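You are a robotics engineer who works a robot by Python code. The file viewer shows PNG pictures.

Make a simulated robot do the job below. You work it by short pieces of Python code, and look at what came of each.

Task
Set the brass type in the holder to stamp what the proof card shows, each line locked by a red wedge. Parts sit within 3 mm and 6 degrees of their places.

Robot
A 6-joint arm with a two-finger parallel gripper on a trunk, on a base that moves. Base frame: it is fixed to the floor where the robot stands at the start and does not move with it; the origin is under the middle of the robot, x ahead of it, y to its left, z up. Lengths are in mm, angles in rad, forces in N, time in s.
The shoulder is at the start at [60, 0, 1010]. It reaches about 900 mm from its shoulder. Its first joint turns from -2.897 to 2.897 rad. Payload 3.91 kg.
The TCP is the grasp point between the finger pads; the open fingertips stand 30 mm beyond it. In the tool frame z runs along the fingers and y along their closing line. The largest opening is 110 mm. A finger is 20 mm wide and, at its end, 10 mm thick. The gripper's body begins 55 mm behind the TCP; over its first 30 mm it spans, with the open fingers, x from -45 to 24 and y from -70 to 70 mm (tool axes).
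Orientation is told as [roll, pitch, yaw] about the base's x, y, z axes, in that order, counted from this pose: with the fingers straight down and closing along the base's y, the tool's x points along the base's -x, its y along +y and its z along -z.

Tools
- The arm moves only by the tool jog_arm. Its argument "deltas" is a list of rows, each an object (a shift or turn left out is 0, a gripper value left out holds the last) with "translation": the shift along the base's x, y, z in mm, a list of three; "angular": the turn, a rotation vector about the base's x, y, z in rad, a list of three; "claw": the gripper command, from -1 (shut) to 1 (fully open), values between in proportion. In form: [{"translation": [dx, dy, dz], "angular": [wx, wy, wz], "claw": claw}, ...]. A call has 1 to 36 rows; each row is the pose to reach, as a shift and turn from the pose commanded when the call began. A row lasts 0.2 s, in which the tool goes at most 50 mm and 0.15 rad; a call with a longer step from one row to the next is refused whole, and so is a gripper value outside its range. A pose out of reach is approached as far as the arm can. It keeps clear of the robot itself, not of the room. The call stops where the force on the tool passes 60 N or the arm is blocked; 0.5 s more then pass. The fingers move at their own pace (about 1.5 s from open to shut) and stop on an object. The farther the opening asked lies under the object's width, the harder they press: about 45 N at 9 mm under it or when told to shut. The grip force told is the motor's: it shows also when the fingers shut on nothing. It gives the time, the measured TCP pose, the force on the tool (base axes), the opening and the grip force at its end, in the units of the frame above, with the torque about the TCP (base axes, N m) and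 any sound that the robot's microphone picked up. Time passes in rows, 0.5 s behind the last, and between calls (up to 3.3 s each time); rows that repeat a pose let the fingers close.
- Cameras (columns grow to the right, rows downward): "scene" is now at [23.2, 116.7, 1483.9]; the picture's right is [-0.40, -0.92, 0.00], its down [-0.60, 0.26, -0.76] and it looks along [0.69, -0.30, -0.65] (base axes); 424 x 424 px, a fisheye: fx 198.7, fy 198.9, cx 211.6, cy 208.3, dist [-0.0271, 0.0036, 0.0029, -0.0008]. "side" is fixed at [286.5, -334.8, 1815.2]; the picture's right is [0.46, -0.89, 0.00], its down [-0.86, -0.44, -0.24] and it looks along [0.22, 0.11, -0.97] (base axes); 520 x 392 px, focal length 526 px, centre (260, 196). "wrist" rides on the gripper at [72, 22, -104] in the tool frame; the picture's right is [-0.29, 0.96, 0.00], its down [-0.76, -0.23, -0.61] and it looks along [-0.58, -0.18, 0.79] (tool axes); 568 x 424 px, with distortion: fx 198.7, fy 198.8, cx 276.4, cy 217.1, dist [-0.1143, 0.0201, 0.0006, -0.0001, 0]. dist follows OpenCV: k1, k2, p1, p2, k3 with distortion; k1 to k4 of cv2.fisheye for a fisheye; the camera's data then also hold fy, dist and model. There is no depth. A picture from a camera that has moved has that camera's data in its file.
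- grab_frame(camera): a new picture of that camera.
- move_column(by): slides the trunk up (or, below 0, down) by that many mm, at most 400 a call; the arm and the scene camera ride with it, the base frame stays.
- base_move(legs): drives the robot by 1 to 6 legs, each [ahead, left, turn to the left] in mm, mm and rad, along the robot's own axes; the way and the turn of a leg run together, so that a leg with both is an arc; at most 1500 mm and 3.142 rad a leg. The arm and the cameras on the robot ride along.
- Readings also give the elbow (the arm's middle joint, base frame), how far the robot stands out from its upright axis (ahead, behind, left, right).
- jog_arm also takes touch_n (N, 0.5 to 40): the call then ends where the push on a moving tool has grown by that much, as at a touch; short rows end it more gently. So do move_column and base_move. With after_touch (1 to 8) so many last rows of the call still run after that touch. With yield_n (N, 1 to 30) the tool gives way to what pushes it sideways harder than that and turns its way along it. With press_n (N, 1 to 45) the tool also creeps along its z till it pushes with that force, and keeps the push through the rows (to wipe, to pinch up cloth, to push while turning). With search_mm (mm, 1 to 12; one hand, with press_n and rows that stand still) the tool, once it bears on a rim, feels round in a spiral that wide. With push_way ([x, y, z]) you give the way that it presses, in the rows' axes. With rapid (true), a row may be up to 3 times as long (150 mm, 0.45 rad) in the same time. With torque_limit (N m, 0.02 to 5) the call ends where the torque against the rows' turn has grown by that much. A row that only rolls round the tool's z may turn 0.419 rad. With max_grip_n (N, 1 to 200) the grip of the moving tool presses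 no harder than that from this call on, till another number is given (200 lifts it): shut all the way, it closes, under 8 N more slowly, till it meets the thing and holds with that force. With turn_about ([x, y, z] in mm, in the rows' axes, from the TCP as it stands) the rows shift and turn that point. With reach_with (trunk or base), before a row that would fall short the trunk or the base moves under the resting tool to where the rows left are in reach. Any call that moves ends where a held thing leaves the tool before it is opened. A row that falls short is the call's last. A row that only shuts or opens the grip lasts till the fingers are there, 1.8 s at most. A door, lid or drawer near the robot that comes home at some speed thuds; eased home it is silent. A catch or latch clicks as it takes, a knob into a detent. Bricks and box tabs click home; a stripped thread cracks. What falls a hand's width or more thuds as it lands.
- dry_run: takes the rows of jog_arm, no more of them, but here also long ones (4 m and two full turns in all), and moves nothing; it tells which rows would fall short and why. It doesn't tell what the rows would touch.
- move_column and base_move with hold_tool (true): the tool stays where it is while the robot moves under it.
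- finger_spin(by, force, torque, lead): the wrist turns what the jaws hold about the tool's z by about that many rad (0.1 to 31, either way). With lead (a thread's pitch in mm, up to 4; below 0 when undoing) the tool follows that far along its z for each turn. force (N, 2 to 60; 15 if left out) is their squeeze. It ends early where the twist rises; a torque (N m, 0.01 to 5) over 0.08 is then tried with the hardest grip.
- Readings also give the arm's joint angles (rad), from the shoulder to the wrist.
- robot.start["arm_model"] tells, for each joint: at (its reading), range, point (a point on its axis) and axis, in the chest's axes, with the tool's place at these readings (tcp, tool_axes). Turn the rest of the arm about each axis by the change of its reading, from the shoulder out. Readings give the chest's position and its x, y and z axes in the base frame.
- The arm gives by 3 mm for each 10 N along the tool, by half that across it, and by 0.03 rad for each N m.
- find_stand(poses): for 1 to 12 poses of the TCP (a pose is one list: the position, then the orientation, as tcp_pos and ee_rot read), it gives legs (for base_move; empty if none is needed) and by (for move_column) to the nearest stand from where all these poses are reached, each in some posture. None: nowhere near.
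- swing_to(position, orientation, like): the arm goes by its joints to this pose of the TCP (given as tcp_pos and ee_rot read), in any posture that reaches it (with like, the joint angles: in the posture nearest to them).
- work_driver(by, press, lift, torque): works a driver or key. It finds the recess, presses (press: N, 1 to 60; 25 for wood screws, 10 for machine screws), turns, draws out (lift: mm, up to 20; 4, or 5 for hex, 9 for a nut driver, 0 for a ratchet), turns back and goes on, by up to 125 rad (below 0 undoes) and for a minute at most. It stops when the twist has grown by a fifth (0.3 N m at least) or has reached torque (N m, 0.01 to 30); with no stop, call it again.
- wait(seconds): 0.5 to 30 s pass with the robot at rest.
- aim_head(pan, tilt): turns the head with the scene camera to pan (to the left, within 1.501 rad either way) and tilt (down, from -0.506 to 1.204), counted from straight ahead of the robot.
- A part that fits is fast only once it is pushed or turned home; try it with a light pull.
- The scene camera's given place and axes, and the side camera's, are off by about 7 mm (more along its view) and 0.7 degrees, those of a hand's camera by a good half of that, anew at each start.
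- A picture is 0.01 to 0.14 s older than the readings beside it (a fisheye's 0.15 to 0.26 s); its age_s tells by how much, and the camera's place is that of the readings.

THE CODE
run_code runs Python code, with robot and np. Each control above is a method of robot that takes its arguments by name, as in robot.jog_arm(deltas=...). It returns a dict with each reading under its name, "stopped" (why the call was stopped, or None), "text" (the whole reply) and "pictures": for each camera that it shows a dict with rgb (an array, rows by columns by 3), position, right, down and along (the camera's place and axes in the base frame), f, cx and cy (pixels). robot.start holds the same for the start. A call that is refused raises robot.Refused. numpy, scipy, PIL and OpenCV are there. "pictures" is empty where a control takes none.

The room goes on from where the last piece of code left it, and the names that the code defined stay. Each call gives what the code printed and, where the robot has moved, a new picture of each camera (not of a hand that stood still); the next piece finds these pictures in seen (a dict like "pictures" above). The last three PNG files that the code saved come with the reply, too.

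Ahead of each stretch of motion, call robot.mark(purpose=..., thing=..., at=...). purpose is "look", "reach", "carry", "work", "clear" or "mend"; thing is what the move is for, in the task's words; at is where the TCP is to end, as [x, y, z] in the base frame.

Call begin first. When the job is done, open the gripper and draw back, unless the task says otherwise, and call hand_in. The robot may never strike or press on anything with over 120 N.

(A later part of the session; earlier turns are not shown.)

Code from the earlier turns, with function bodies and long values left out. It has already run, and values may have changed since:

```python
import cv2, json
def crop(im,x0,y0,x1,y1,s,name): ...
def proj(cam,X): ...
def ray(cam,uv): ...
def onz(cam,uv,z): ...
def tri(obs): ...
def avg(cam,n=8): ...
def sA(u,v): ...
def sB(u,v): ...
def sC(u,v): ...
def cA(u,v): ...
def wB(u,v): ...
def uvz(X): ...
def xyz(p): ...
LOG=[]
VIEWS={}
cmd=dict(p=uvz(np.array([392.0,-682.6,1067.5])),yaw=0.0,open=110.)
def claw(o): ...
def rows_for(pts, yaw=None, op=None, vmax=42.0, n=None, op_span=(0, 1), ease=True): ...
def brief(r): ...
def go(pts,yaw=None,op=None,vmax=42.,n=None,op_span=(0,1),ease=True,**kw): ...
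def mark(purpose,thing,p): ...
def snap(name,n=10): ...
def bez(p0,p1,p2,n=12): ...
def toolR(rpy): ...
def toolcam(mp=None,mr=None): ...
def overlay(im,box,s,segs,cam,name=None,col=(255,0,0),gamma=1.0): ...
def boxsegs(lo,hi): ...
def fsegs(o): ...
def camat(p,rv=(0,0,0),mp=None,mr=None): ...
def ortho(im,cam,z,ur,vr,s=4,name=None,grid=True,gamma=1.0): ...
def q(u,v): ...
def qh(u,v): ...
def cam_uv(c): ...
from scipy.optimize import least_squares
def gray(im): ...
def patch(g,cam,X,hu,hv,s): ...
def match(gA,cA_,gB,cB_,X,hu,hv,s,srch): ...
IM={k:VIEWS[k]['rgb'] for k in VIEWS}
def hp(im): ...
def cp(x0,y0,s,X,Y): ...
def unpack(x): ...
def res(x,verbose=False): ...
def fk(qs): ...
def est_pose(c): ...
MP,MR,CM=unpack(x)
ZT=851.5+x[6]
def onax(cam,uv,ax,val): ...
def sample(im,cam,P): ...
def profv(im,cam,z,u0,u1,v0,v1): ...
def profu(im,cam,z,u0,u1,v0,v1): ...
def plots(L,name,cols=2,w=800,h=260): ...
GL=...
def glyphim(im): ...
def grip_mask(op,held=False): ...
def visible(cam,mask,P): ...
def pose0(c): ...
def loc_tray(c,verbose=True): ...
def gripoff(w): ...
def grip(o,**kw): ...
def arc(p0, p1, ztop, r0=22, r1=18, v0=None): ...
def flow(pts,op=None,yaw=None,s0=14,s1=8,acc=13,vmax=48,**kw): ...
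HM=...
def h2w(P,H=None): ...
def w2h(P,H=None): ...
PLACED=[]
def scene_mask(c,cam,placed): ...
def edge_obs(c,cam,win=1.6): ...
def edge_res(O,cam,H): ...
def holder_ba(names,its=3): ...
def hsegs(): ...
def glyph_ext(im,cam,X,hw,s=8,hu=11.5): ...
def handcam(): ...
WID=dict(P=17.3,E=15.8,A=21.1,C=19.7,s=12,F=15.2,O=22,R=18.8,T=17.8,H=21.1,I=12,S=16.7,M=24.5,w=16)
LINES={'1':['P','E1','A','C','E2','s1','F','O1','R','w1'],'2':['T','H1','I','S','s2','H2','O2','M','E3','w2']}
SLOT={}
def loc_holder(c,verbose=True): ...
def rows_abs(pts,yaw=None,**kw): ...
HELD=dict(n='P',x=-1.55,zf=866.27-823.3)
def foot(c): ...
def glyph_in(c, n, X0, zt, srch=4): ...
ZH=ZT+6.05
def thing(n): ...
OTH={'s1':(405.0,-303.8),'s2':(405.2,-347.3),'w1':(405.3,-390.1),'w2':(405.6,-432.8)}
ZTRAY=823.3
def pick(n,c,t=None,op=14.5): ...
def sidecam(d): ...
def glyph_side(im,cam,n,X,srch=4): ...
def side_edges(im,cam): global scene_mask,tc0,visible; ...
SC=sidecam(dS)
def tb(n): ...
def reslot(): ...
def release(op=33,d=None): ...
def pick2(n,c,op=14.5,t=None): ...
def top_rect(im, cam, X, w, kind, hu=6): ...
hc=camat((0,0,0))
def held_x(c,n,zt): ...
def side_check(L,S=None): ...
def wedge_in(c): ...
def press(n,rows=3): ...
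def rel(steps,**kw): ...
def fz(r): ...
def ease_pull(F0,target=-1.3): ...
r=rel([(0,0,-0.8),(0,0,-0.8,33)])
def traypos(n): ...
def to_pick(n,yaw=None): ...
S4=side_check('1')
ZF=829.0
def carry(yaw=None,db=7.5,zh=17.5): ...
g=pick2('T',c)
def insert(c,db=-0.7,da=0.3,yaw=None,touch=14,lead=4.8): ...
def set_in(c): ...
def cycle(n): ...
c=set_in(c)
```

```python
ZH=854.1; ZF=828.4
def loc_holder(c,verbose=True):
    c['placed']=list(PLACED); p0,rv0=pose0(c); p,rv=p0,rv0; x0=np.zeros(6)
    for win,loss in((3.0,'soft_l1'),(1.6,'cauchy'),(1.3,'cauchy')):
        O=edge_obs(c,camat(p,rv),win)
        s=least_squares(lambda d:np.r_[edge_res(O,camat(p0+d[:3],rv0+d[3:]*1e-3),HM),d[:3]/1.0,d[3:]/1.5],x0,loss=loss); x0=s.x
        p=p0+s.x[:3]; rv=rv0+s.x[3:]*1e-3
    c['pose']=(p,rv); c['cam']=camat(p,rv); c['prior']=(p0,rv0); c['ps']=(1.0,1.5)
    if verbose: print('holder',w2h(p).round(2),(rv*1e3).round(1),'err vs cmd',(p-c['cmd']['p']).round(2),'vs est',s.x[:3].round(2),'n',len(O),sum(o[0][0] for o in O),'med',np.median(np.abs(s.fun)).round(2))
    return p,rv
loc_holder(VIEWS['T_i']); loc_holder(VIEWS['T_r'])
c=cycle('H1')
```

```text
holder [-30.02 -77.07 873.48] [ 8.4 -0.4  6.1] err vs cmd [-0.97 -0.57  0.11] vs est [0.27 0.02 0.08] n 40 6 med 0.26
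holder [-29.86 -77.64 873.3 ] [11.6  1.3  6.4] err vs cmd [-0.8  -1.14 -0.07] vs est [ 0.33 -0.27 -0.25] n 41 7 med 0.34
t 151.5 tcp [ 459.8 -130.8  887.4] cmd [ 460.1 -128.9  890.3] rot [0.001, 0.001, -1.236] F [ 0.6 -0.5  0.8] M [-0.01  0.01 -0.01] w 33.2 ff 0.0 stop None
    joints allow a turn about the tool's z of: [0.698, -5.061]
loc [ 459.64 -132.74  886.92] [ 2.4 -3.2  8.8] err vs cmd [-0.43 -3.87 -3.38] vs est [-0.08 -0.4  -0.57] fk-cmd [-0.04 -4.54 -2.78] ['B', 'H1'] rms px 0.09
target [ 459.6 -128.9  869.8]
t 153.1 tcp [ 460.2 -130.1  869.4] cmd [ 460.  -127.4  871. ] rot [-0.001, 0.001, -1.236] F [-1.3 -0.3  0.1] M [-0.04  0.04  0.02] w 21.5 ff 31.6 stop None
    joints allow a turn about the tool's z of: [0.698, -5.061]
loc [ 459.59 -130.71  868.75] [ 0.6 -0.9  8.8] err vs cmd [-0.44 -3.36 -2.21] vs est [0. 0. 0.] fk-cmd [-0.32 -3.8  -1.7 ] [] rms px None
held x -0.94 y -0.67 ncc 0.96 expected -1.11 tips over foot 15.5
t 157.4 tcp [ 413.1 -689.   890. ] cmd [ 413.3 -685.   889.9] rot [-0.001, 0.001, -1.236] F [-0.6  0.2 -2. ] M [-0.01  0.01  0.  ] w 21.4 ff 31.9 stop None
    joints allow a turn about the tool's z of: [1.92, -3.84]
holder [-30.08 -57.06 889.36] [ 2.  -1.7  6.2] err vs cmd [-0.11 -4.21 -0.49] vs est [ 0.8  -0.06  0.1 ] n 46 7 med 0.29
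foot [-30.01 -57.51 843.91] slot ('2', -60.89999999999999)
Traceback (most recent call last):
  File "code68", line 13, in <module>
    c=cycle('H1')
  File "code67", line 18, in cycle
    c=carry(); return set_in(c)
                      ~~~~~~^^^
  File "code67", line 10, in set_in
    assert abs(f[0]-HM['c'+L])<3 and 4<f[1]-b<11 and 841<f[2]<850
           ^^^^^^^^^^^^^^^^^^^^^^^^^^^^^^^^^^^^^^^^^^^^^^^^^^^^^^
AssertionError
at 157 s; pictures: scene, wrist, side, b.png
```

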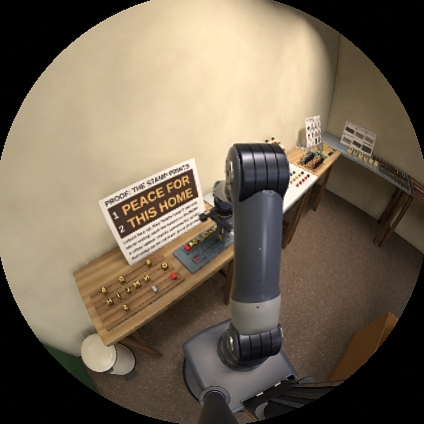

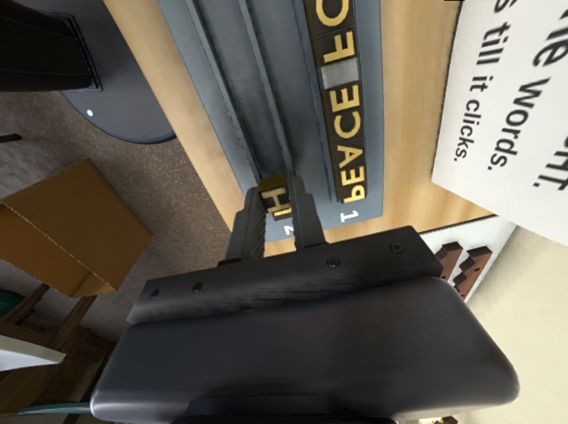

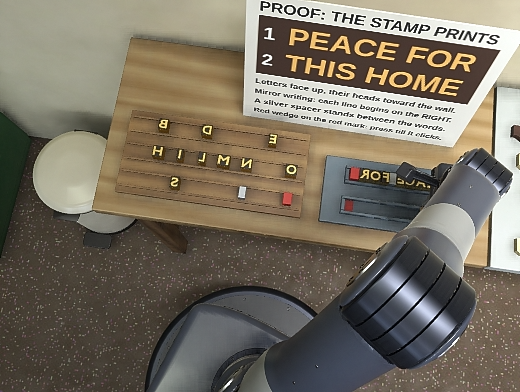

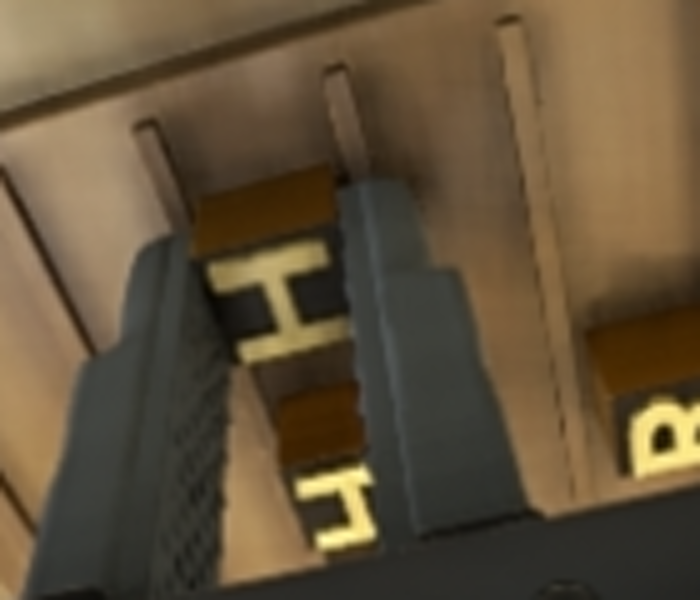

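```python
for cm_,rd in LOG[-9:]: print(rd['robot x, y, heading'],rd['trunk travel left (down, up)'],(fk(rd['joint angles'])[0]-cm_['p']).round(1),(uvz(rd['tcp_pos'])-cm_['p']).round(1))
cmd['p']=cmd['p']+[0,-2.6,-1.2]
c=VIEWS['H1_c']
c=insert(c); f=foot(c)
assert c['read']['stopped'] is None and f[2]<831 and abs(f[1]-SLOT['H1'][1])<2.0
c=release()
```

```text
[124.1, -387.3, -0.004] [-450.0, 140.0] [-2.2 -2.5 -0.2] [-2.4 -2.4 -1.3]
[124.2, -387.3, -0.004] [-450.0, 140.0] [-0.3 -1.  -0.8] [-0.6 -0.2 -1.7]
[124.2, -387.3, -0.004] [-450.0, 140.0] [-2.2 -1.8 -0.9] [-1.9 -0.6 -0.6]
[124.2, -387.3, -0.004] [-450.0, 140.0] [-1.4 -1.3 -0. ] [-0.3 -1.7 -0.1]
[124.1, -387.2, -0.004] [-450.0, 140.0] [-1.8 -0.3  0.2] [-0.5  0.3  0.2]
[124.2, -387.3, -0.004] [-450.0, 140.0] [-1.5 -0.6  0.2] [-0.4  0.4  0.8]
[124.2, -387.3, -0.004] [-450.0, 140.0] [-0.  -4.5 -2.8] [-0.3 -1.9 -2.9]
[124.2, -387.3, -0.004] [-450.0, 140.0] [-0.3 -3.8 -1.7] [ 0.2 -2.7 -1.6]
[124.2, -387.3, -0.004] [-450.0, 140.0] [-1.1 -3.7 -0.5] [-0.2 -4.   0.1]
t 158.9 tcp [ 413.1 -691.2  872.8] cmd [ 413.7 -692.7  872.2] rot [0.002, 0.001, -1.236] F [2.  0.5 0.5] M [ 0.02 -0.05 -0.03] w 21.4 ff 31.6 stop None
    joints allow a turn about the tool's z of: [2.094, -3.84]
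holder [-30.14 -59.68 873.2 ] [ 1.5 -3.8  6.1] err vs cmd [-0.53  0.89  1.01] vs est [0.51 0.   0.35] n 36 0 med 0.34
foot [-29.97 -60.15 827.75] off slot 0.75
t 159.4 tcp [ 412.6 -691.6  873.4] cmd [ 413.7 -692.7  872.2] rot [0.002, 0.001, -1.236] F [ 0.4 -0.3  1.4] M [ 0.01 -0.04  0.02] w 33.7 ff 0.4 stop None
    mean force: [0.98, 0.21, 0.37]
    joints allow a turn about the tool's z of: [2.094, -3.84]
holder [-30.89 -60.   872.83] [ 1.6 -3.7  6.2] err vs cmd [-1.28  0.56  0.63] vs est [ 0.64  0.   -0.24] n 38 0 med 0.38
  T [-30.55 -80.2 ] slot -80.4 0.86
  H1 [-30.55 -60.5 ] slot -60.9 0.96
at 159 s; pictures: scene, wrist, side, a.png
```

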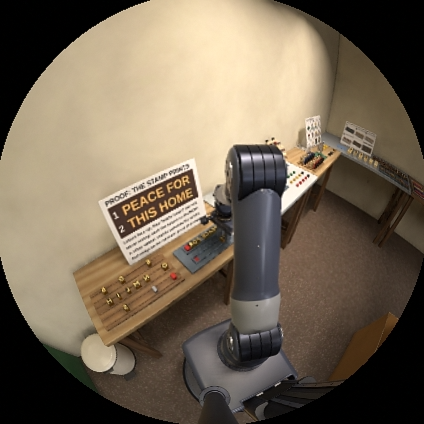

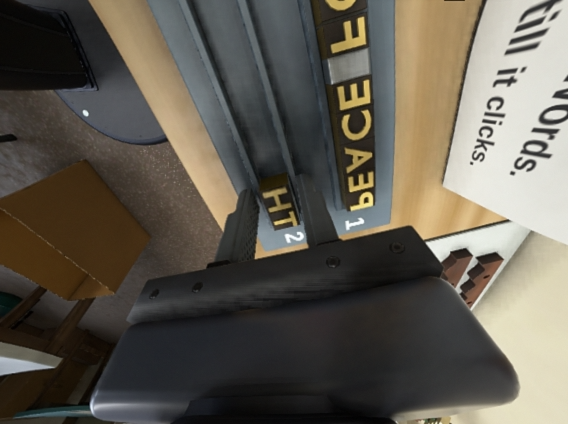

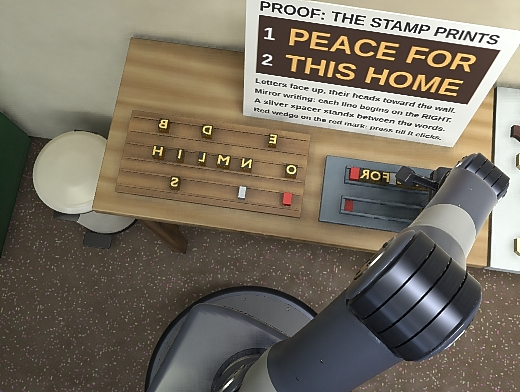

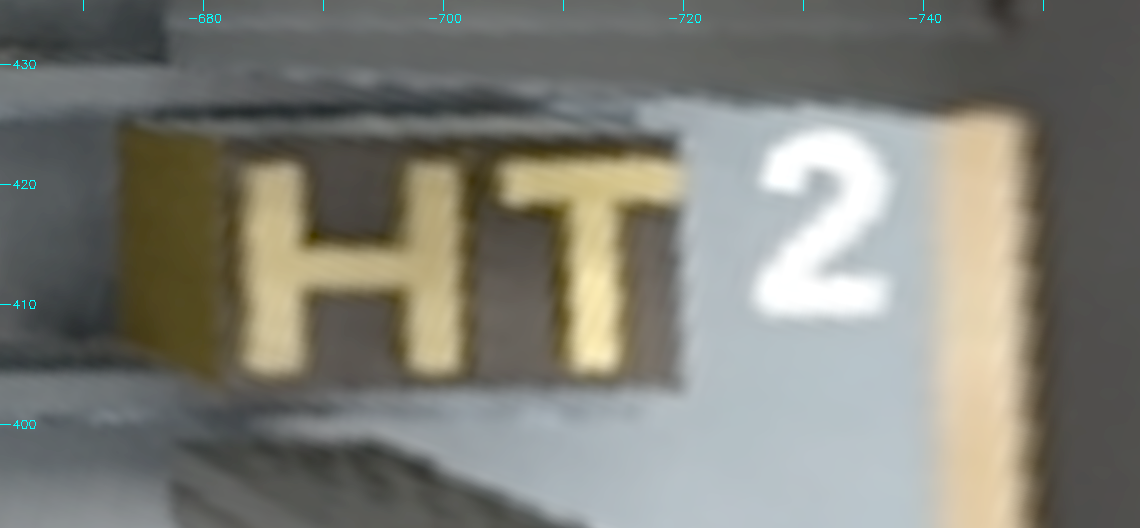

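```python
def glyph_sub(c,n,X,srch=3):
    u,v,w,k=GL['E3' if n=='E2' else n]; a,_=patch(gray(IM[k]),CM[k],np.array([u,v,ZT]),10,w/2,5); b,_=patch(gray(c['rgb']),c['cam'],np.array(X,float),10+srch,w/2+srch,5)
    m=cv2.matchTemplate(b,a,cv2.TM_CCOEFF_NORMED); _,mx,_,(j,i)=cv2.minMaxLoc(m)
    if i in(0,m.shape[0]-1) or j in(0,m.shape[1]-1): return None,0
    di=0.5*(m[i-1,j]-m[i+1,j])/(m[i-1,j]-2*m[i,j]+m[i+1,j]); dj=0.5*(m[i,j-1]-m[i,j+1])/(m[i,j-1]-2*m[i,j]+m[i,j+1])
    return np.array(X)-np.array([i+di-(m.shape[0]-1)/2,j+dj-(m.shape[1]-1)/2,0])/5,mx
def gl_visible(c,n,X):
    w=WID[n[0]]; P=X+np.array([[a,b,0] for a in(-10,0,10) for b in(-w/2,0,w/2)])
    return visible(c['cam'],grip_mask(c['read']['grip_width'],c['read']['grip_width']<25),P).all()
LM={}
for n in('P','E1','A','C','E2','F','O1','R'):
    X0=h2w([HM['c1'],SLOT[n][1],ZH]); obs=[]
    Xs,_=glyph_side(S4['rgb'],SC,'E3' if n=='E2' else n,X0,3); obs.append((SC,proj(SC,Xs)[0])); out=[w2h(Xs)[:2].round(1)]
    for vw in('T_c','T_i','T_r','H1_c','w1_r'):
        v_=VIEWS[vw]
        if gl_visible(v_,n,X0):
            X,mx=glyph_sub(v_,n,X0)
            if mx>0.8: obs.append((v_['cam'],proj(v_['cam'],X)[0])); out.append(w2h(X)[:2].round(1))
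    LM[n]=h2w(np.r_[np.mean(out,0),ZH]); print(n,[o.tolist() for o in out])
def loc_holder(c,verbose=True):
    c['placed']=list(PLACED); p0,rv0=pose0(c); p,rv=p0,rv0; x0=np.zeros(6)
    for win,loss in((3.0,'soft_l1'),(1.6,'cauchy'),(1.3,'cauchy')):
        c['cam']=camat(p,rv); O=edge_obs(c,c['cam'],win); GO=[]
        for n,X0 in LM.items():
            if gl_visible(c,n,X0):
                X,mx=glyph_sub(c,n,X0)
                if mx>0.82: GO.append((X0,proj(c['cam'],X)[0]))
        def f(d):
            cm=camat(p0+d[:3],rv0+d[3:]*1e-3)
            return np.concatenate([edge_res(O,cm,HM),d[:3]/1.0,d[3:]/1.5]+[(proj(cm,X)[0]-uv)/0.5 for X,uv in GO])
        s=least_squares(f,x0,loss=loss); x0=s.x; p=p0+s.x[:3]; rv=rv0+s.x[3:]*1e-3
    c['pose']=(p,rv); c['cam']=camat(p,rv); c['prior']=(p0,rv0); c['ps']=(1.0,1.5)
    if verbose: print('holder',w2h(p).round(2),(rv*1e3).round(1),'err vs cmd',(p-c['cmd']['p']).round(2),'vs est',s.x[:3].round(2),'n',len(O),sum(o[0][0] for o in O),len(GO),'med',np.median(np.abs(s.fun)).round(2))
    return p,rv
loc_holder(VIEWS['H1_r'])
def set_in(c):
    f=foot(c); L,b=SLOT[HELD['n']]
    assert abs(f[0]-HM['c'+L])<3 and 2.5<f[1]-b<12 and 841<f[2]<850
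    c=insert(c); f=foot(c)
    assert c['read']['stopped'] is None and f[2]<832 and abs(f[1]-b)<2.0
    return release(d=(0,0,-(f[2]-828.2)) if f[2]>829.8 and c['read']['wrist_force'][2]<2.5 else None)
c=cycle('I')
```

```text
P [[30.1, -79.1], [29.6, -79.5], [29.4, -79.5], [29.4, -79.5], [29.5, -79.6]]
E1 [[30.2, -62.7], [29.8, -63.0], [29.7, -63.1], [29.7, -63.0], [29.7, -63.1]]
A [[30.0, -44.7], [29.3, -44.7], [29.2, -44.7], [29.2, -44.7], [29.3, -44.7]]
C [[29.9, -24.3], [29.5, -24.3], [29.4, -24.4], [29.4, -24.3], [29.5, -24.3]]
E2 [[30.0, -6.5], [29.6, -6.9], [29.6, -7.0], [29.5, -7.0], [29.6, -6.9]]
F [[29.6, 21.9], [29.3, 21.3]]
O1 [[29.8, 41.0]]
R [[30.2, 61.2], [30.0, 61.3]]
holder [-30.86 -60.34 872.9 ] [ 1.8 -3.2  6. ] err vs cmd [-1.25  0.22  0.7 ] vs est [ 0.68 -0.33 -0.17] n 38 0 6 med 0.31
t 163.4 tcp [ 460.6 -209.7  890. ] cmd [ 460.7 -211.   890.3] rot [0.001, 0.001, -1.236] F [-0.6  0.2 -0.1] M [ 0.02 -0.01 -0.02] w 33.4 ff 0.1 stop None
    joints allow a turn about the tool's z of: [0.873, -5.061]
loc [ 461.05 -211.28  889.89] [ 2.7 -4.3  6.1] err vs cmd [ 0.32 -0.32 -0.41] vs est [ 0.12 -0.45 -0.48] fk-cmd [ 0.81 -0.62  0.62] ['B', 'D', 'H2', 'I', 'L'] rms px 0.08
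target [ 460.2 -211.   869.8]
t 164.8 tcp [ 459.2 -209.1  869.8] cmd [ 460.4 -210.1  870.1] rot [-0.001, -0.001, -1.236] F [0.6 0.4 0.1] M [ 0.01 -0.03  0.02] w 21.3 ff 30.9 stop None
    joints allow a turn about the tool's z of: [0.873, -5.061]
loc [ 459.65 -209.6   869.42] [ 0.2 -3.3  7. ] err vs cmd [-0.75  0.55 -0.65] vs est [-0.38 -0.13 -0.2 ] fk-cmd [-0.16  0.14 -0.1 ] ['B', 'H2'] rms px 0.02
held x -8.33 y -0.50 ncc 0.95 expected -8.16 tips over foot 16.1
t 168.6 tcp [ 411.9 -662.   889.4] cmd [ 413.2 -661.   890.5] rot [-0.001, -0.001, -1.236] F [-0.3  0.1 -0.8] M [-0.03 -0.02  0.  ] w 21.3 ff 27.2 stop None
    joints allow a turn about the tool's z of: [1.92, -4.014]
holder [-30.49 -30.14 889.93] [-0.6 -0.3  6.6] err vs cmd [-0.53 -1.27 -0.59] vs est [ 1.3  -0.31  0.63] n 40 2 7 med 0.26
foot [-30.47 -38.09 843.82] slot ('2', -44.29999999999998)
t 170.2 tcp [ 412.9 -667.3  872.8] cmd [ 414.  -668.7  873.3] rot [-0.001, -0.001, -1.236] F [0.1 0.1 0.7] M [ 0.01 -0.03  0.02] w 21.3 ff 27.6 stop None
    joints allow a turn about the tool's z of: [1.92, -3.84]
holder [-30.01 -36.32 873.48] [-1.5 -1.4  5.7] err vs cmd [-0.86  0.24  0.22] vs est [ 0.75 -0.39 -0.13] n 40 2 6 med 0.32
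foot [-29.94 -44.32 827.37] off slot -0.02
t 170.9 tcp [ 412.6 -667.4  872.7] cmd [ 414.  -668.7  873.3] rot [-0.001, -0.001, -1.236] F [ 0.2 -1.  -0.1] M [-0.03  0.02 -0.03] w 33.3 ff 0.1 stop None
    mean force: [-0.05, 0.13, -0.1]
    joints allow a turn about the tool's z of: [1.92, -3.84]
holder [-30.37 -36.33 873.35] [-1.4 -1.1  5.9] err vs cmd [-1.23  0.22  0.1 ] vs est [ 0.53 -0.33 -0.2 ] n 43 2 6 med 0.36
  T [-30.36 -80.8 ] slot -80.4 0.94
  H1 [-30.56 -61.1 ] slot -60.9 0.95
  I [-30.55 -44.1 ] slot -44.3 0.93
at 171 s; pictures: scene, wrist, side, b.png, a.png
```

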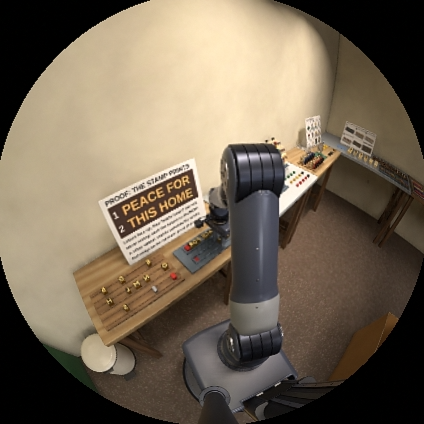

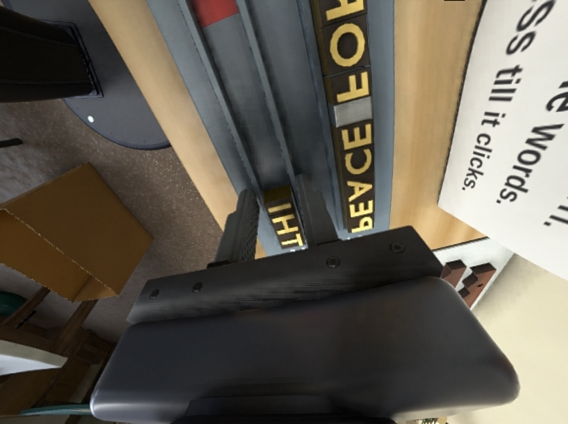

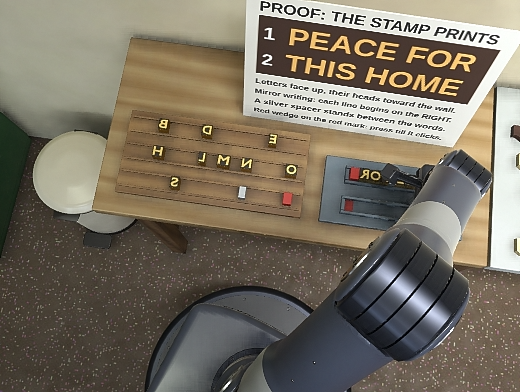

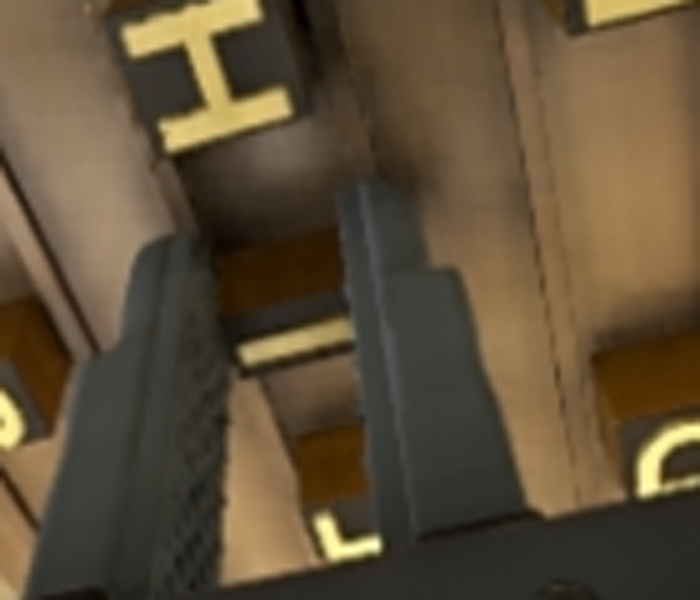

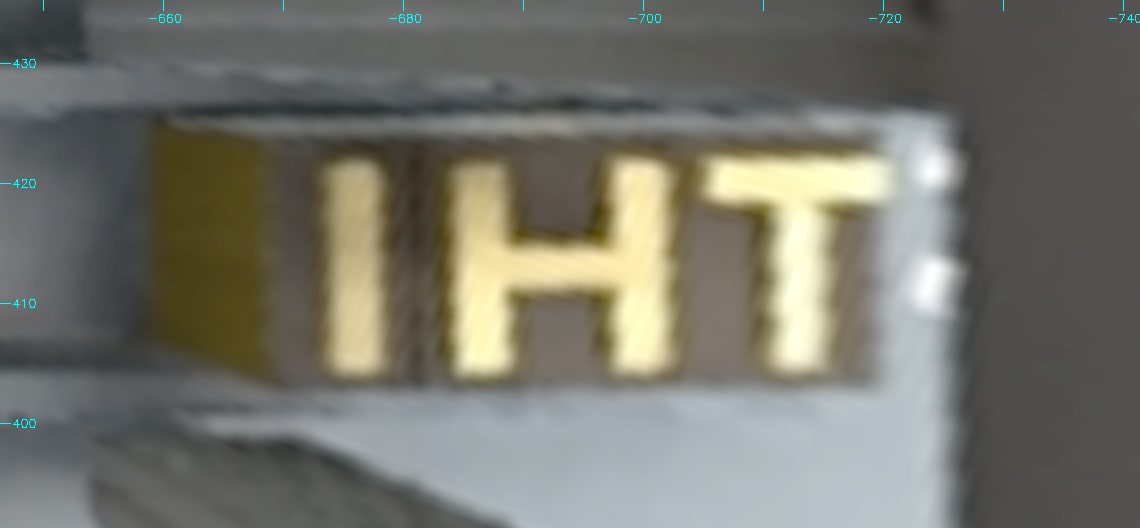

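```python
for n in LINES['2'][3:9]: SLOT[n]=('2',SLOT[n][1]-0.8)
ZF=828.1
c=cycle('S')
```

```text
t 174.3 tcp [ 406.2 -211.3  889.6] cmd [ 404.6 -213.   890.3] rot [-0.001, -0.002, -1.236] F [ 0.2 -1.1  0.2] M [0. 0. 0.] w 33.3 ff 0.1 stop None
    joints allow a turn about the tool's z of: [0.873, -5.061]
loc [ 406.76 -211.68  889.13] [-1.6  0.2  7.2] err vs cmd [ 2.14  1.29 -1.17] vs est [ 0.35 -0.22 -0.57] fk-cmd [ 1.99  1.01 -1.  ] ['B', 'D', 'H2', 'S'] rms px 0.12
target [ 404.1 -213.   869.8]
t 175.7 tcp [ 404.7 -211.6  871. ] cmd [ 403.6 -212.5  870.3] rot [-0.002, -0.004, -1.236] F [-0.6 -0.8  0. ] M [-0.03 -0.02  0.01] w 21.5 ff 32.3 stop None
    joints allow a turn about the tool's z of: [0.873, -5.061]
loc [ 403.69 -212.04  868.68] [-2.4 -0.1  6.7] err vs cmd [ 0.12  0.44 -1.62] vs est [-0.58 -0.62 -0.82] fk-cmd [ 0.63  0.35 -0.7 ] ['B', 'H2'] rms px 0.05
held x -5.75 y -0.50 ncc 0.91 expected -6.08 tips over foot 15.4
t 179.7 tcp [ 412.9 -649.8  889.8] cmd [ 413.1 -650.   889.5] rot [-0.002, -0.002, -1.236] F [ 0.1 -1.1  0.4] M [ 0.02 -0.02  0.01] w 21.5 ff 32.2 stop None
    joints allow a turn about the tool's z of: [1.92, -4.014]
holder [-30.77 -18.3  890.16] [-2.4  1.3  5.9] err vs cmd [-0.81 -0.46  0.68] vs est [ 0.47 -0.4   0.63] n 47 5 7 med 0.27
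foot [-30.82 -23.76 844.79] slot ('2', -30.699999999999985)
t 181.3 tcp [ 413.6 -657.2  871.9] cmd [ 414.3 -657.8  871.8] rot [-0.001, -0.002, -1.236] F [0.4 0.9 3.3] M [0.02 0.05 0.  ] w 21.5 ff 31.7 stop None
    joints allow a turn about the tool's z of: [1.92, -4.014]
holder [-29.78 -25.05 873.18] [-3.2 -1.9  6.5] err vs cmd [-1.    0.65  1.36] vs est [-0.04 -0.47  0.66] n 39 2 6 med 0.34
foot [-29.69 -30.54 827.82] off slot 0.16
t 182.3 tcp [ 413.4 -657.5  871.7] cmd [ 414.3 -657.8  871.8] rot [-0.002, -0.002, -1.236] F [ 0.6 -0.7  0.2] M [ 0.04 -0.01 -0.02] w 33.5 ff 0.2 stop None
    mean force: [0.18, -0.2, 0.63]
    joints allow a turn about the tool's z of: [1.92, -4.014]
holder [-30.03 -25.35 872.9 ] [-1.9 -0.5  6.2] err vs cmd [-1.25  0.35  1.08] vs est [-0.08 -0.68  0.49] n 37 2 6 med 0.34
  T [-30.35 -80.  ] slot -80.4 0.78
  H1 [-30.56 -61.3 ] slot -60.9 0.99
  I [-30.56 -45.1 ] slot -44.3 0.96
  S [-30.16 -30.9 ] slot -30.7 0.91
at 182 s; pictures: scene, wrist, side, b.png, a.png
```

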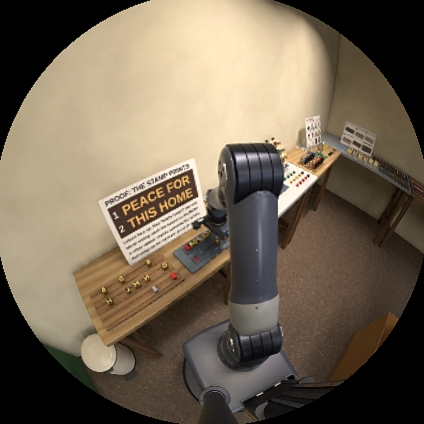

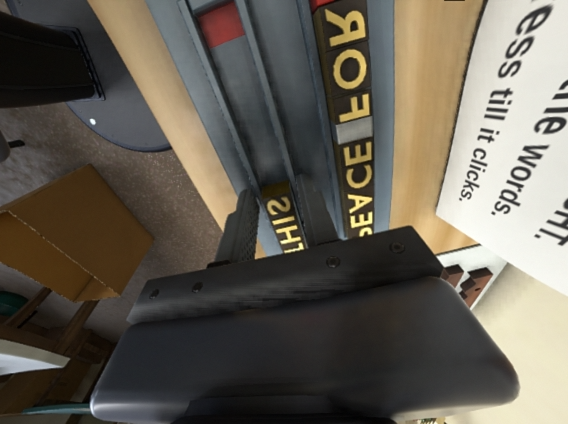

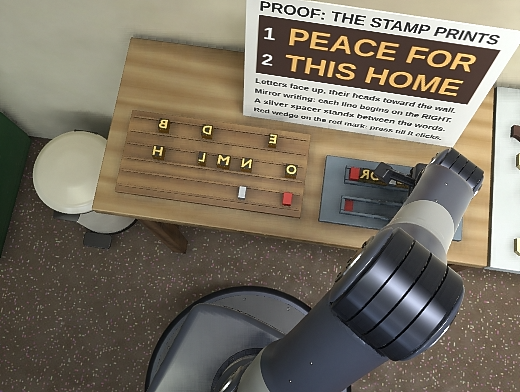

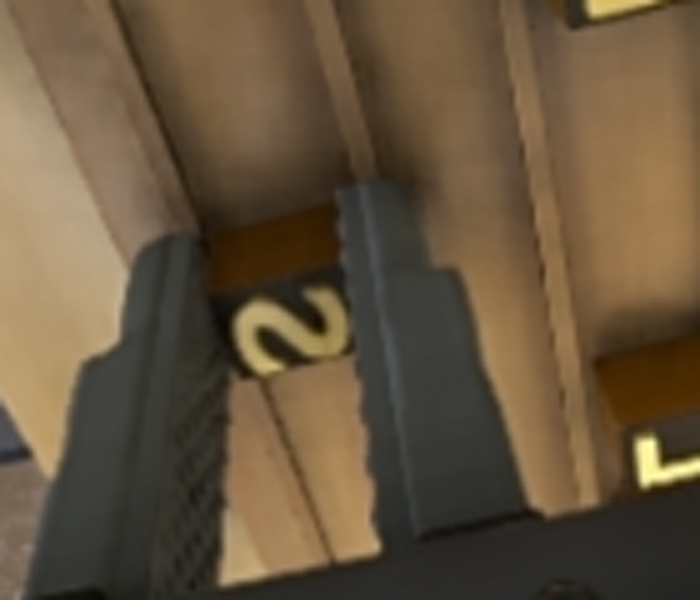

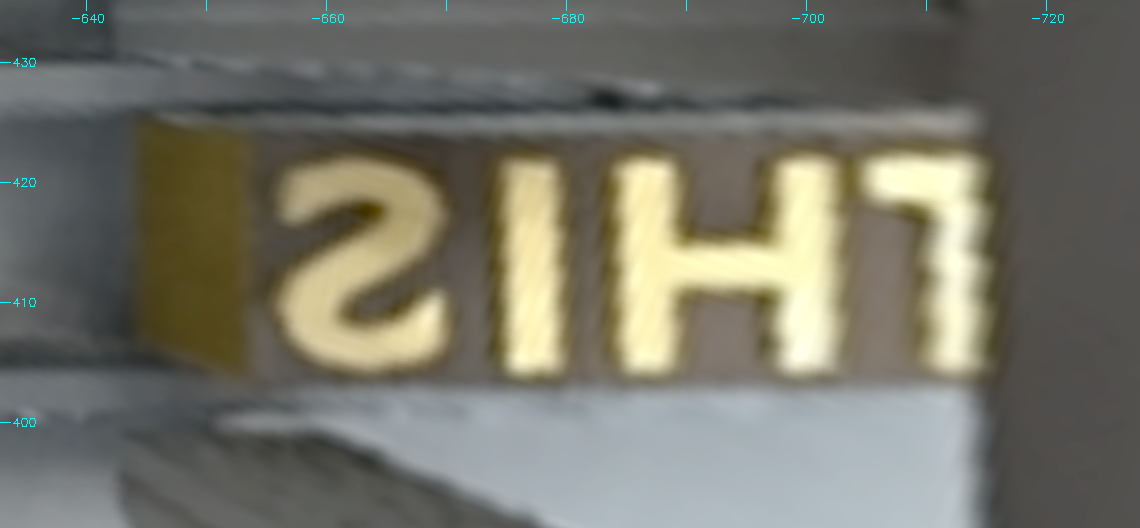

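```python
c=to_pick('s2')
e=top_rect(c['rgb'],c['cam'],np.r_[OTH['s2'],845.0],12,'s'); print(e.round(2))
assert abs((e[0]+e[1])/2-OTH['s2'][1])<1.2 and abs((e[2]+e[3])/2-OTH['s2'][0])<1.2
OTH['s2']=((e[2]+e[3])/2,(e[0]+e[1])/2)
g=pick2('s2',c,t=traypos('s2')+[0,-1.3,0.2])
e=top_rect(g['rgb'],hc,(0,HELD['x'],845-g['pose'][0][2]),12,'s'); print(e.round(2))
crop(g['rgb'],220,140,360,260,5,'b.png')
assert 20.0<g['read']['grip_width']<22.5 and -15<HELD['x']-6<-10 and HELD['zf']>44.3 and abs((e[0]+e[1])/2-HELD['x'])<1
HELD['x']=(e[0]+e[1])/2
c=carry()
e2=top_rect(c['rgb'],hc,(0,HELD['x'],845-g['pose'][0][2]),12,'s'); print(e2.round(2)); assert abs(e2[0]-e[0])<0.8
c=set_in(c); PLACED[-1]=PLACED[-1][:3]+(850.,)
```

```text
t 185.2 tcp [ 405.6 -339.1  892.8] cmd [ 405.7 -340.5  890.3] rot [-0.002, -0.002, -1.236] F [ 0.2 -0.2  1. ] M [-0.06 -0.01  0.03] w 33.5 ff 0.1 stop None
    joints allow a turn about the tool's z of: [1.222, -4.712]
loc [ 404.26 -340.17  891.84] [-2.   1.9  6.2] err vs cmd [-1.44  0.33  1.54] vs est [-0.42 -0.54 -0.51] fk-cmd [-1.25  0.46  1.88] ['E3', 'L', 'M'] rms px 0.12
target [ 405.2 -340.5  869.8]
[-340.8 -353.   415.6  394.7]
t 186.6 tcp [ 404.8 -340.6  869.4] cmd [ 406.  -340.7  869.7] rot [0.003, 0.001, -1.237] F [-0.  -0.1 -0.9] M [-0.   -0.03  0.02] w 21.0 ff 29.9 stop None
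    joints allow a turn about the tool's z of: [1.222, -4.712]
loc [ 405.48 -341.94  869.53] [ 2.9 -4.4  6.4] err vs cmd [-0.54 -1.23 -0.16] vs est [ 0.46 -0.36  0.2 ] fk-cmd [-0.46 -1.32  0.27] ['L', 'M'] rms px 0.06
held (expected) {'n': 's2', 'x': np.float64(-4.958303810911389), 'zf': np.float64(46.231292607870046)}
[  1.04 -11.26   8.5  -11.  ]
t 190.0 tcp [ 412.3 -635.5  890.8] cmd [ 413.1 -635.8  890.3] rot [0.003, 0.001, -1.237] F [-0.3 -0.1 -0.3] M [0.01 0.01 0.  ] w 21.0 ff 29.0 stop None
    joints allow a turn about the tool's z of: [1.92, -4.014]
holder [-30.35  -3.85 891.53] [ 2.9 -2.   5.9] err vs cmd [-0.39 -0.16  1.2 ] vs est [ 1.13 -0.1  -0.04] n 46 6 7 med 0.31
foot [-30.25  -8.82 845.28] slot ('2', -16.299999999999986)
[  0.99 -11.21   8.5  -11.  ]
t 191.7 tcp [ 413.2 -643.8  873.2] cmd [ 413.7 -644.   872.5] rot [0.003, 0.003, -1.237] F [-0.1  3.   2.3] M [-0.   -0.03 -0.01] w 21.0 ff 29.4 stop None
    joints allow a turn about the tool's z of: [1.92, -4.014]
holder [-30.06 -11.59 873.69] [ 4.1 -2.4  5.8] err vs cmd [-0.7   0.29  1.14] vs est [ 0.41 -0.01  0.55] n 40 6 6 med 0.3
foot [-29.95 -16.51 827.44] off slot -0.21
t 192.2 tcp [ 412.2 -644.4  872.7] cmd [ 413.7 -644.   872.5] rot [0.003, 0.003, -1.237] F [-1.   0.4  0.3] M [-0.02  0.02  0.  ] w 33.0 ff 0.1 stop None
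    mean force: [-0.2, 1.53, 0.75]
    joints allow a turn about the tool's z of: [1.92, -4.014]
holder [-30.25 -12.68 873.06] [ 4.  -3.   5.3] err vs cmd [-0.88 -0.8   0.52] vs est [ 0.67 -0.14  0.33] n 39 6 6 med 0.33
  H1 [-30.56 -61.3 ] slot -60.9 0.9
  I [-30.56 -45.5 ] slot -44.3 0.97
  S [-30.16 -31.1 ] slot -30.7 0.95
at 192 s; pictures: scene, wrist, side, b.png, a.png
```

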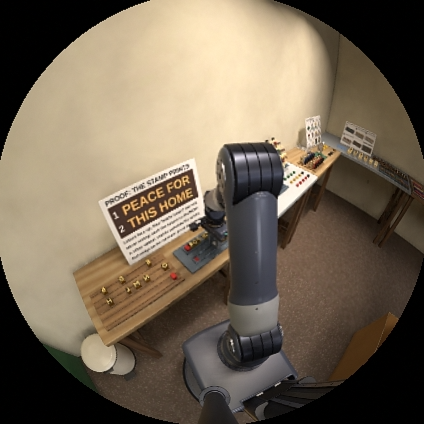

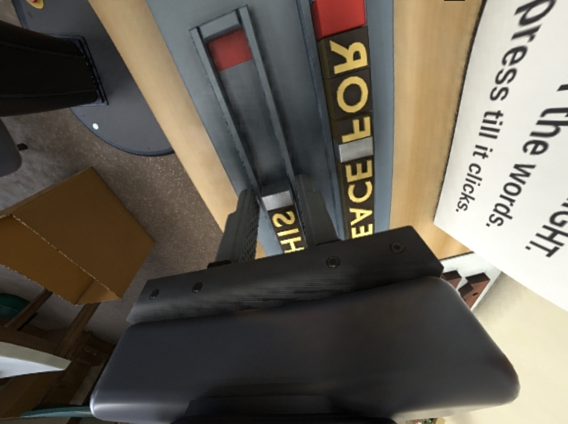

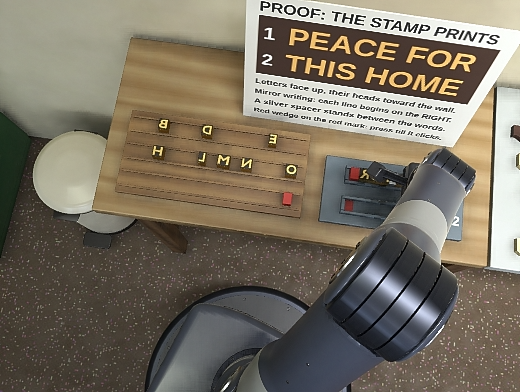

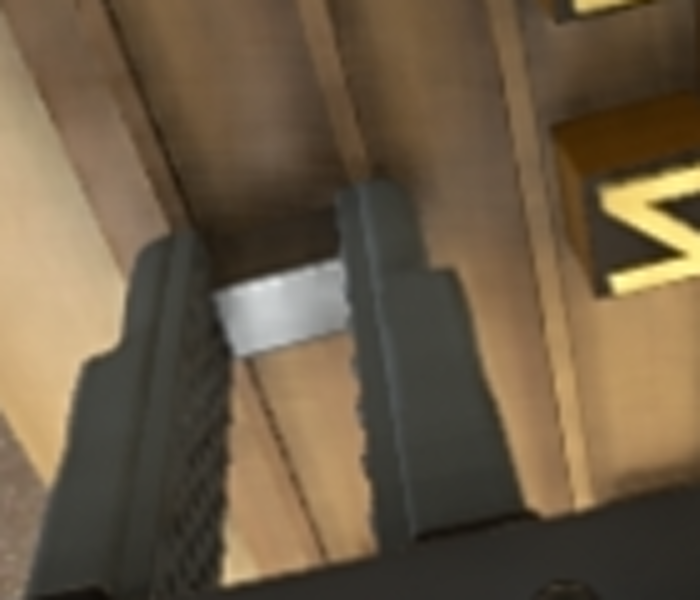

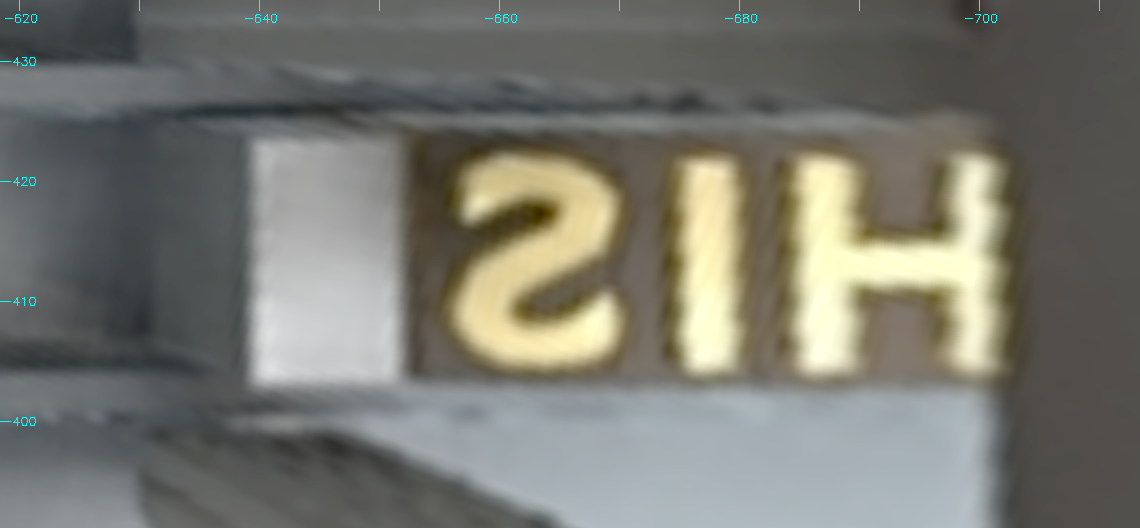

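```python
for n in LINES['2'][5:9]: SLOT[n]=('2',SLOT[n][1]-0.3)
c=cycle('H2')
```

```text
t 196.0 tcp [ 459.2 -171.8  892.6] cmd [ 460.4 -171.9  890.3] rot [0.001, -0.001, -1.237] F [0.7 0.5 1. ] M [-0.   -0.03  0.01] w 33.0 ff 0.0 stop None
    joints allow a turn about the tool's z of: [0.873, -5.061]
loc [ 458.32 -172.37  892.71] [ 1.7 -2.4  5.9] err vs cmd [-2.05 -0.51  2.41] vs est [-0.77  0.13 -0.26] fk-cmd [-1.17 -1.25  3.15] ['B', 'H2'] rms px 0.05
target [ 459.9 -171.9  869.8]
t 197.7 tcp [ 459.9 -169.8  870.3] cmd [ 461.  -171.   869.2] rot [-0.004, -0.003, -1.236] F [-0.2  0.7 -0.5] M [-0.03  0.01  0.02] w 21.6 ff 35.5 stop None
    joints allow a turn about the tool's z of: [0.873, -5.061]
loc [ 459.65 -170.61  870.68] [-0.4  0.9  7.8] err vs cmd [-1.34  0.4   1.45] vs est [-0.36 -0.11 -0.03] fk-cmd [-0.58 -0.21  1.68] ['B'] rms px 0.02
held x -3.54 y -0.67 ncc 0.95 expected -4.2 tips over foot 17.4
t 201.7 tcp [ 413.2 -620.9  890.7] cmd [ 413.  -621.5  891.5] rot [-0.004, -0.001, -1.236] F [ 1.   0.6 -1.2] M [ 0.    0.   -0.02] w 21.6 ff 35.3 stop None
    joints allow a turn about the tool's z of: [1.92, -4.014]
holder [-29.46  10.46 891.42] [-0.   2.2  5.6] err vs cmd [ 0.5  -0.18 -0.06] vs est [ 0.91 -0.34  0.44] n 42 8 6 med 0.37
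foot [-29.56   7.32 844.04] slot ('2', 1.559863349598345e-14)
t 203.3 tcp [ 412.8 -629.1  874.1] cmd [ 412.9 -629.6  874.1] rot [0.0, -0.001, -1.235] F [ 1.7  0.1 -0.3] M [-0.02 -0.08 -0.01] w 21.6 ff 35.8 stop None
    joints allow a turn about the tool's z of: [1.92, -4.014]
holder [-30.07   2.92 874.23] [-1.2 -1.3  5.7] err vs cmd [-0.02  0.33  0.17] vs est [ 0.49 -0.27  0.16] n 38 6 5 med 0.39
foot [-30.01  -0.27 826.85] off slot -0.27
t 203.8 tcp [ 412.3 -629.   873.9] cmd [ 412.9 -629.6  874.1] rot [-0.002, -0.001, -1.235] F [ 0.2  1.1 -0.9] M [ 0.01 -0.01 -0.02] w 33.6 ff 0.1 stop None
    mean force: [0.59, 0.4, 0.13]
    joints allow a turn about the tool's z of: [1.92, -4.014]
holder [-31.06   2.81 873.68] [-1.2  0.1  5. ] err vs cmd [-1.01  0.21 -0.38] vs est [-0.16 -0.14  0.15] n 38 6 5 med 0.39
  I [-30.36 -45.5 ] slot -44.3 0.97
  S [-30.16 -31.1 ] slot -30.7 0.98
  H2 [-30.75   0.4 ] slot 0.0 0.83
at 204 s; pictures: scene, wrist, side, b.png, a.png
```

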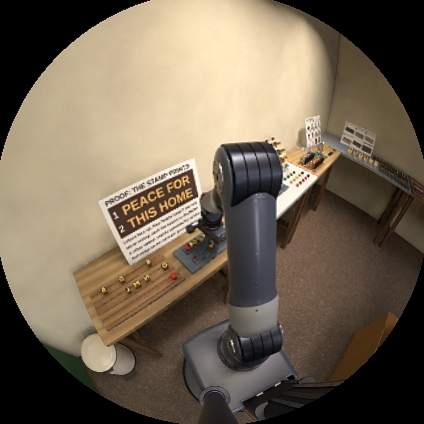

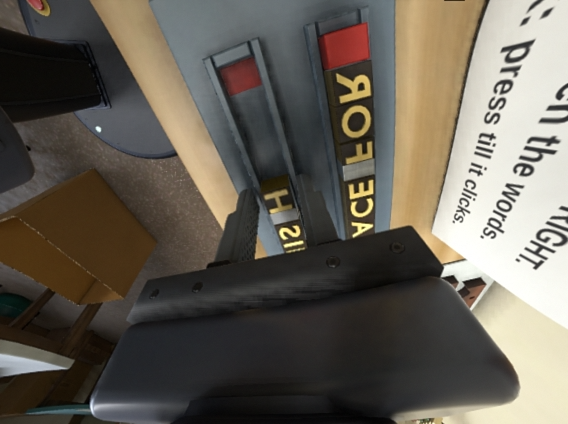

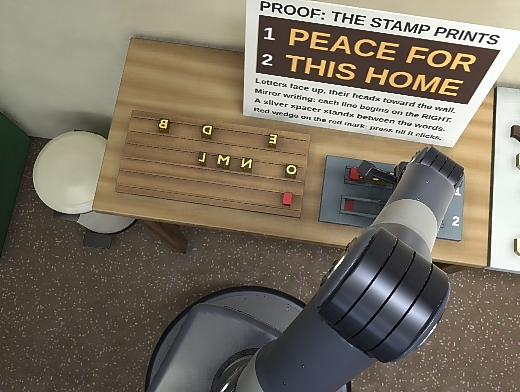

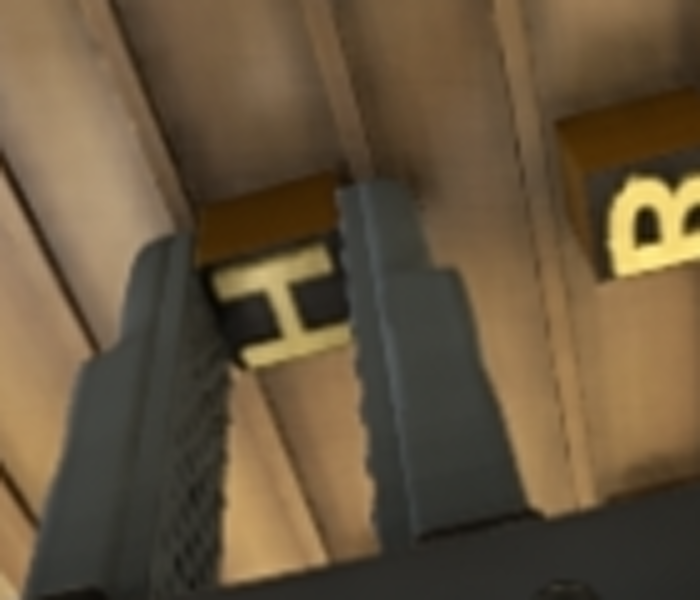

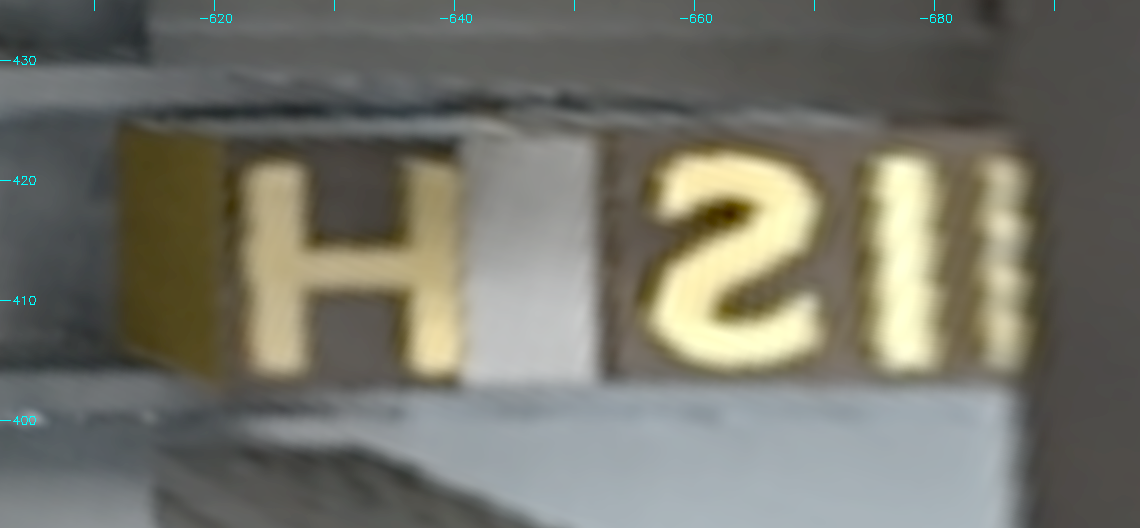

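```python
c=cycle('O2')
```

```text
t 206.3 tcp [ 461.  -428.2  888.1] cmd [ 461.8 -430.   890.3] rot [-0.002, -0.003, -1.235] F [ 0.1 -0.1 -0.5] M [0.   0.01 0.01] w 33.6 ff 0.1 stop None
    joints allow a turn about the tool's z of: [1.396, -4.538]
loc [ 460.47 -429.56  888.08] [-1.6 -1.7  5.8] err vs cmd [-1.32  0.49 -2.22] vs est [-0.37 -0.41  0.1 ] fk-cmd [-0.9   0.27 -1.7 ] ['E3', 'O2'] rms px 0.05
target [ 461.3 -430.   869.8]
t 207.7 tcp [ 461.8 -429.6  870. ] cmd [ 462.1 -429.4  870.6] rot [-0.006, -0.004, -1.236] F [-0.1  0.3 -0.4] M [ 0.03 -0.02  0.  ] w 21.4 ff 32.5 stop None
    joints allow a turn about the tool's z of: [1.396, -4.538]
loc [ 460.9  -429.18  869.97] [-1.4  1.3  4.8] err vs cmd [-1.21  0.22 -0.64] vs est [-0.04  0.04 -0.03] fk-cmd [-1.11  0.05 -0.17] ['E3'] rms px 0.0
held x -3.37 y -0.67 ncc 0.92 expected -3.37 tips over foot 16.7
t 209.9 tcp [ 411.3 -600.7  890.1] cmd [ 412.9 -600.1  890.8] rot [-0.002, -0.001, -1.235] F [-0.   0.2 -0.5] M [-0.02  0.01 -0.03] w 21.4 ff 32.0 stop None
    joints allow a turn about the tool's z of: [1.745, -4.014]
holder [-31.54  31.56 890.6 ] [ 0.5 -1.1  6.4] err vs cmd [-1.58 -0.52 -0.17] vs est [ 0.29 -0.07  0.12] n 40 14 5 med 0.28
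foot [-31.48  28.61 843.93] slot ('2', 21.600000000000016)
t 211.4 tcp [ 413.9 -607.6  873.9] cmd [ 414.7 -608.   873.4] rot [-0.001, 0.001, -1.238] F [-0.8  2.3  1.5] M [ 0.04  0.03 -0.03] w 21.4 ff 31.9 stop None
    joints allow a turn about the tool's z of: [1.92, -4.014]
holder [-29.46  24.52 874.23] [ 2.2 -0.7  4.8] err vs cmd [-1.33  0.42  0.84] vs est [-0.18  0.37 -0.06] n 35 11 4 med 0.32
foot [-29.42  21.65 827.55] off slot 0.05
t 213.6 tcp [ 412.2 -607.6  874.7] cmd [ 414.7 -608.   873.4] rot [-0.001, 0.002, -1.235] F [-1.3 -0.1  0.6] M [0.   0.   0.01] w 33.8 ff 0.0 stop None
    mean force: [-0.21, 0.43, -0.22]
    joints allow a turn about the tool's z of: [1.92, -4.014]
holder [-29.66  24.99 874.92] [3.5 0.7 4.7] err vs cmd [-1.53  0.89  1.54] vs est [0.75 0.3  0.46] n 40 11 4 med 0.33
  S [-30.35 -30.3 ] slot -30.7 0.71
  H2 [-30.76   0.  ] slot 0.0 0.88
  O2 [-30.16  21.6 ] slot 21.6 0.93
at 214 s; pictures: scene, wrist, side, b.png, a.png
```

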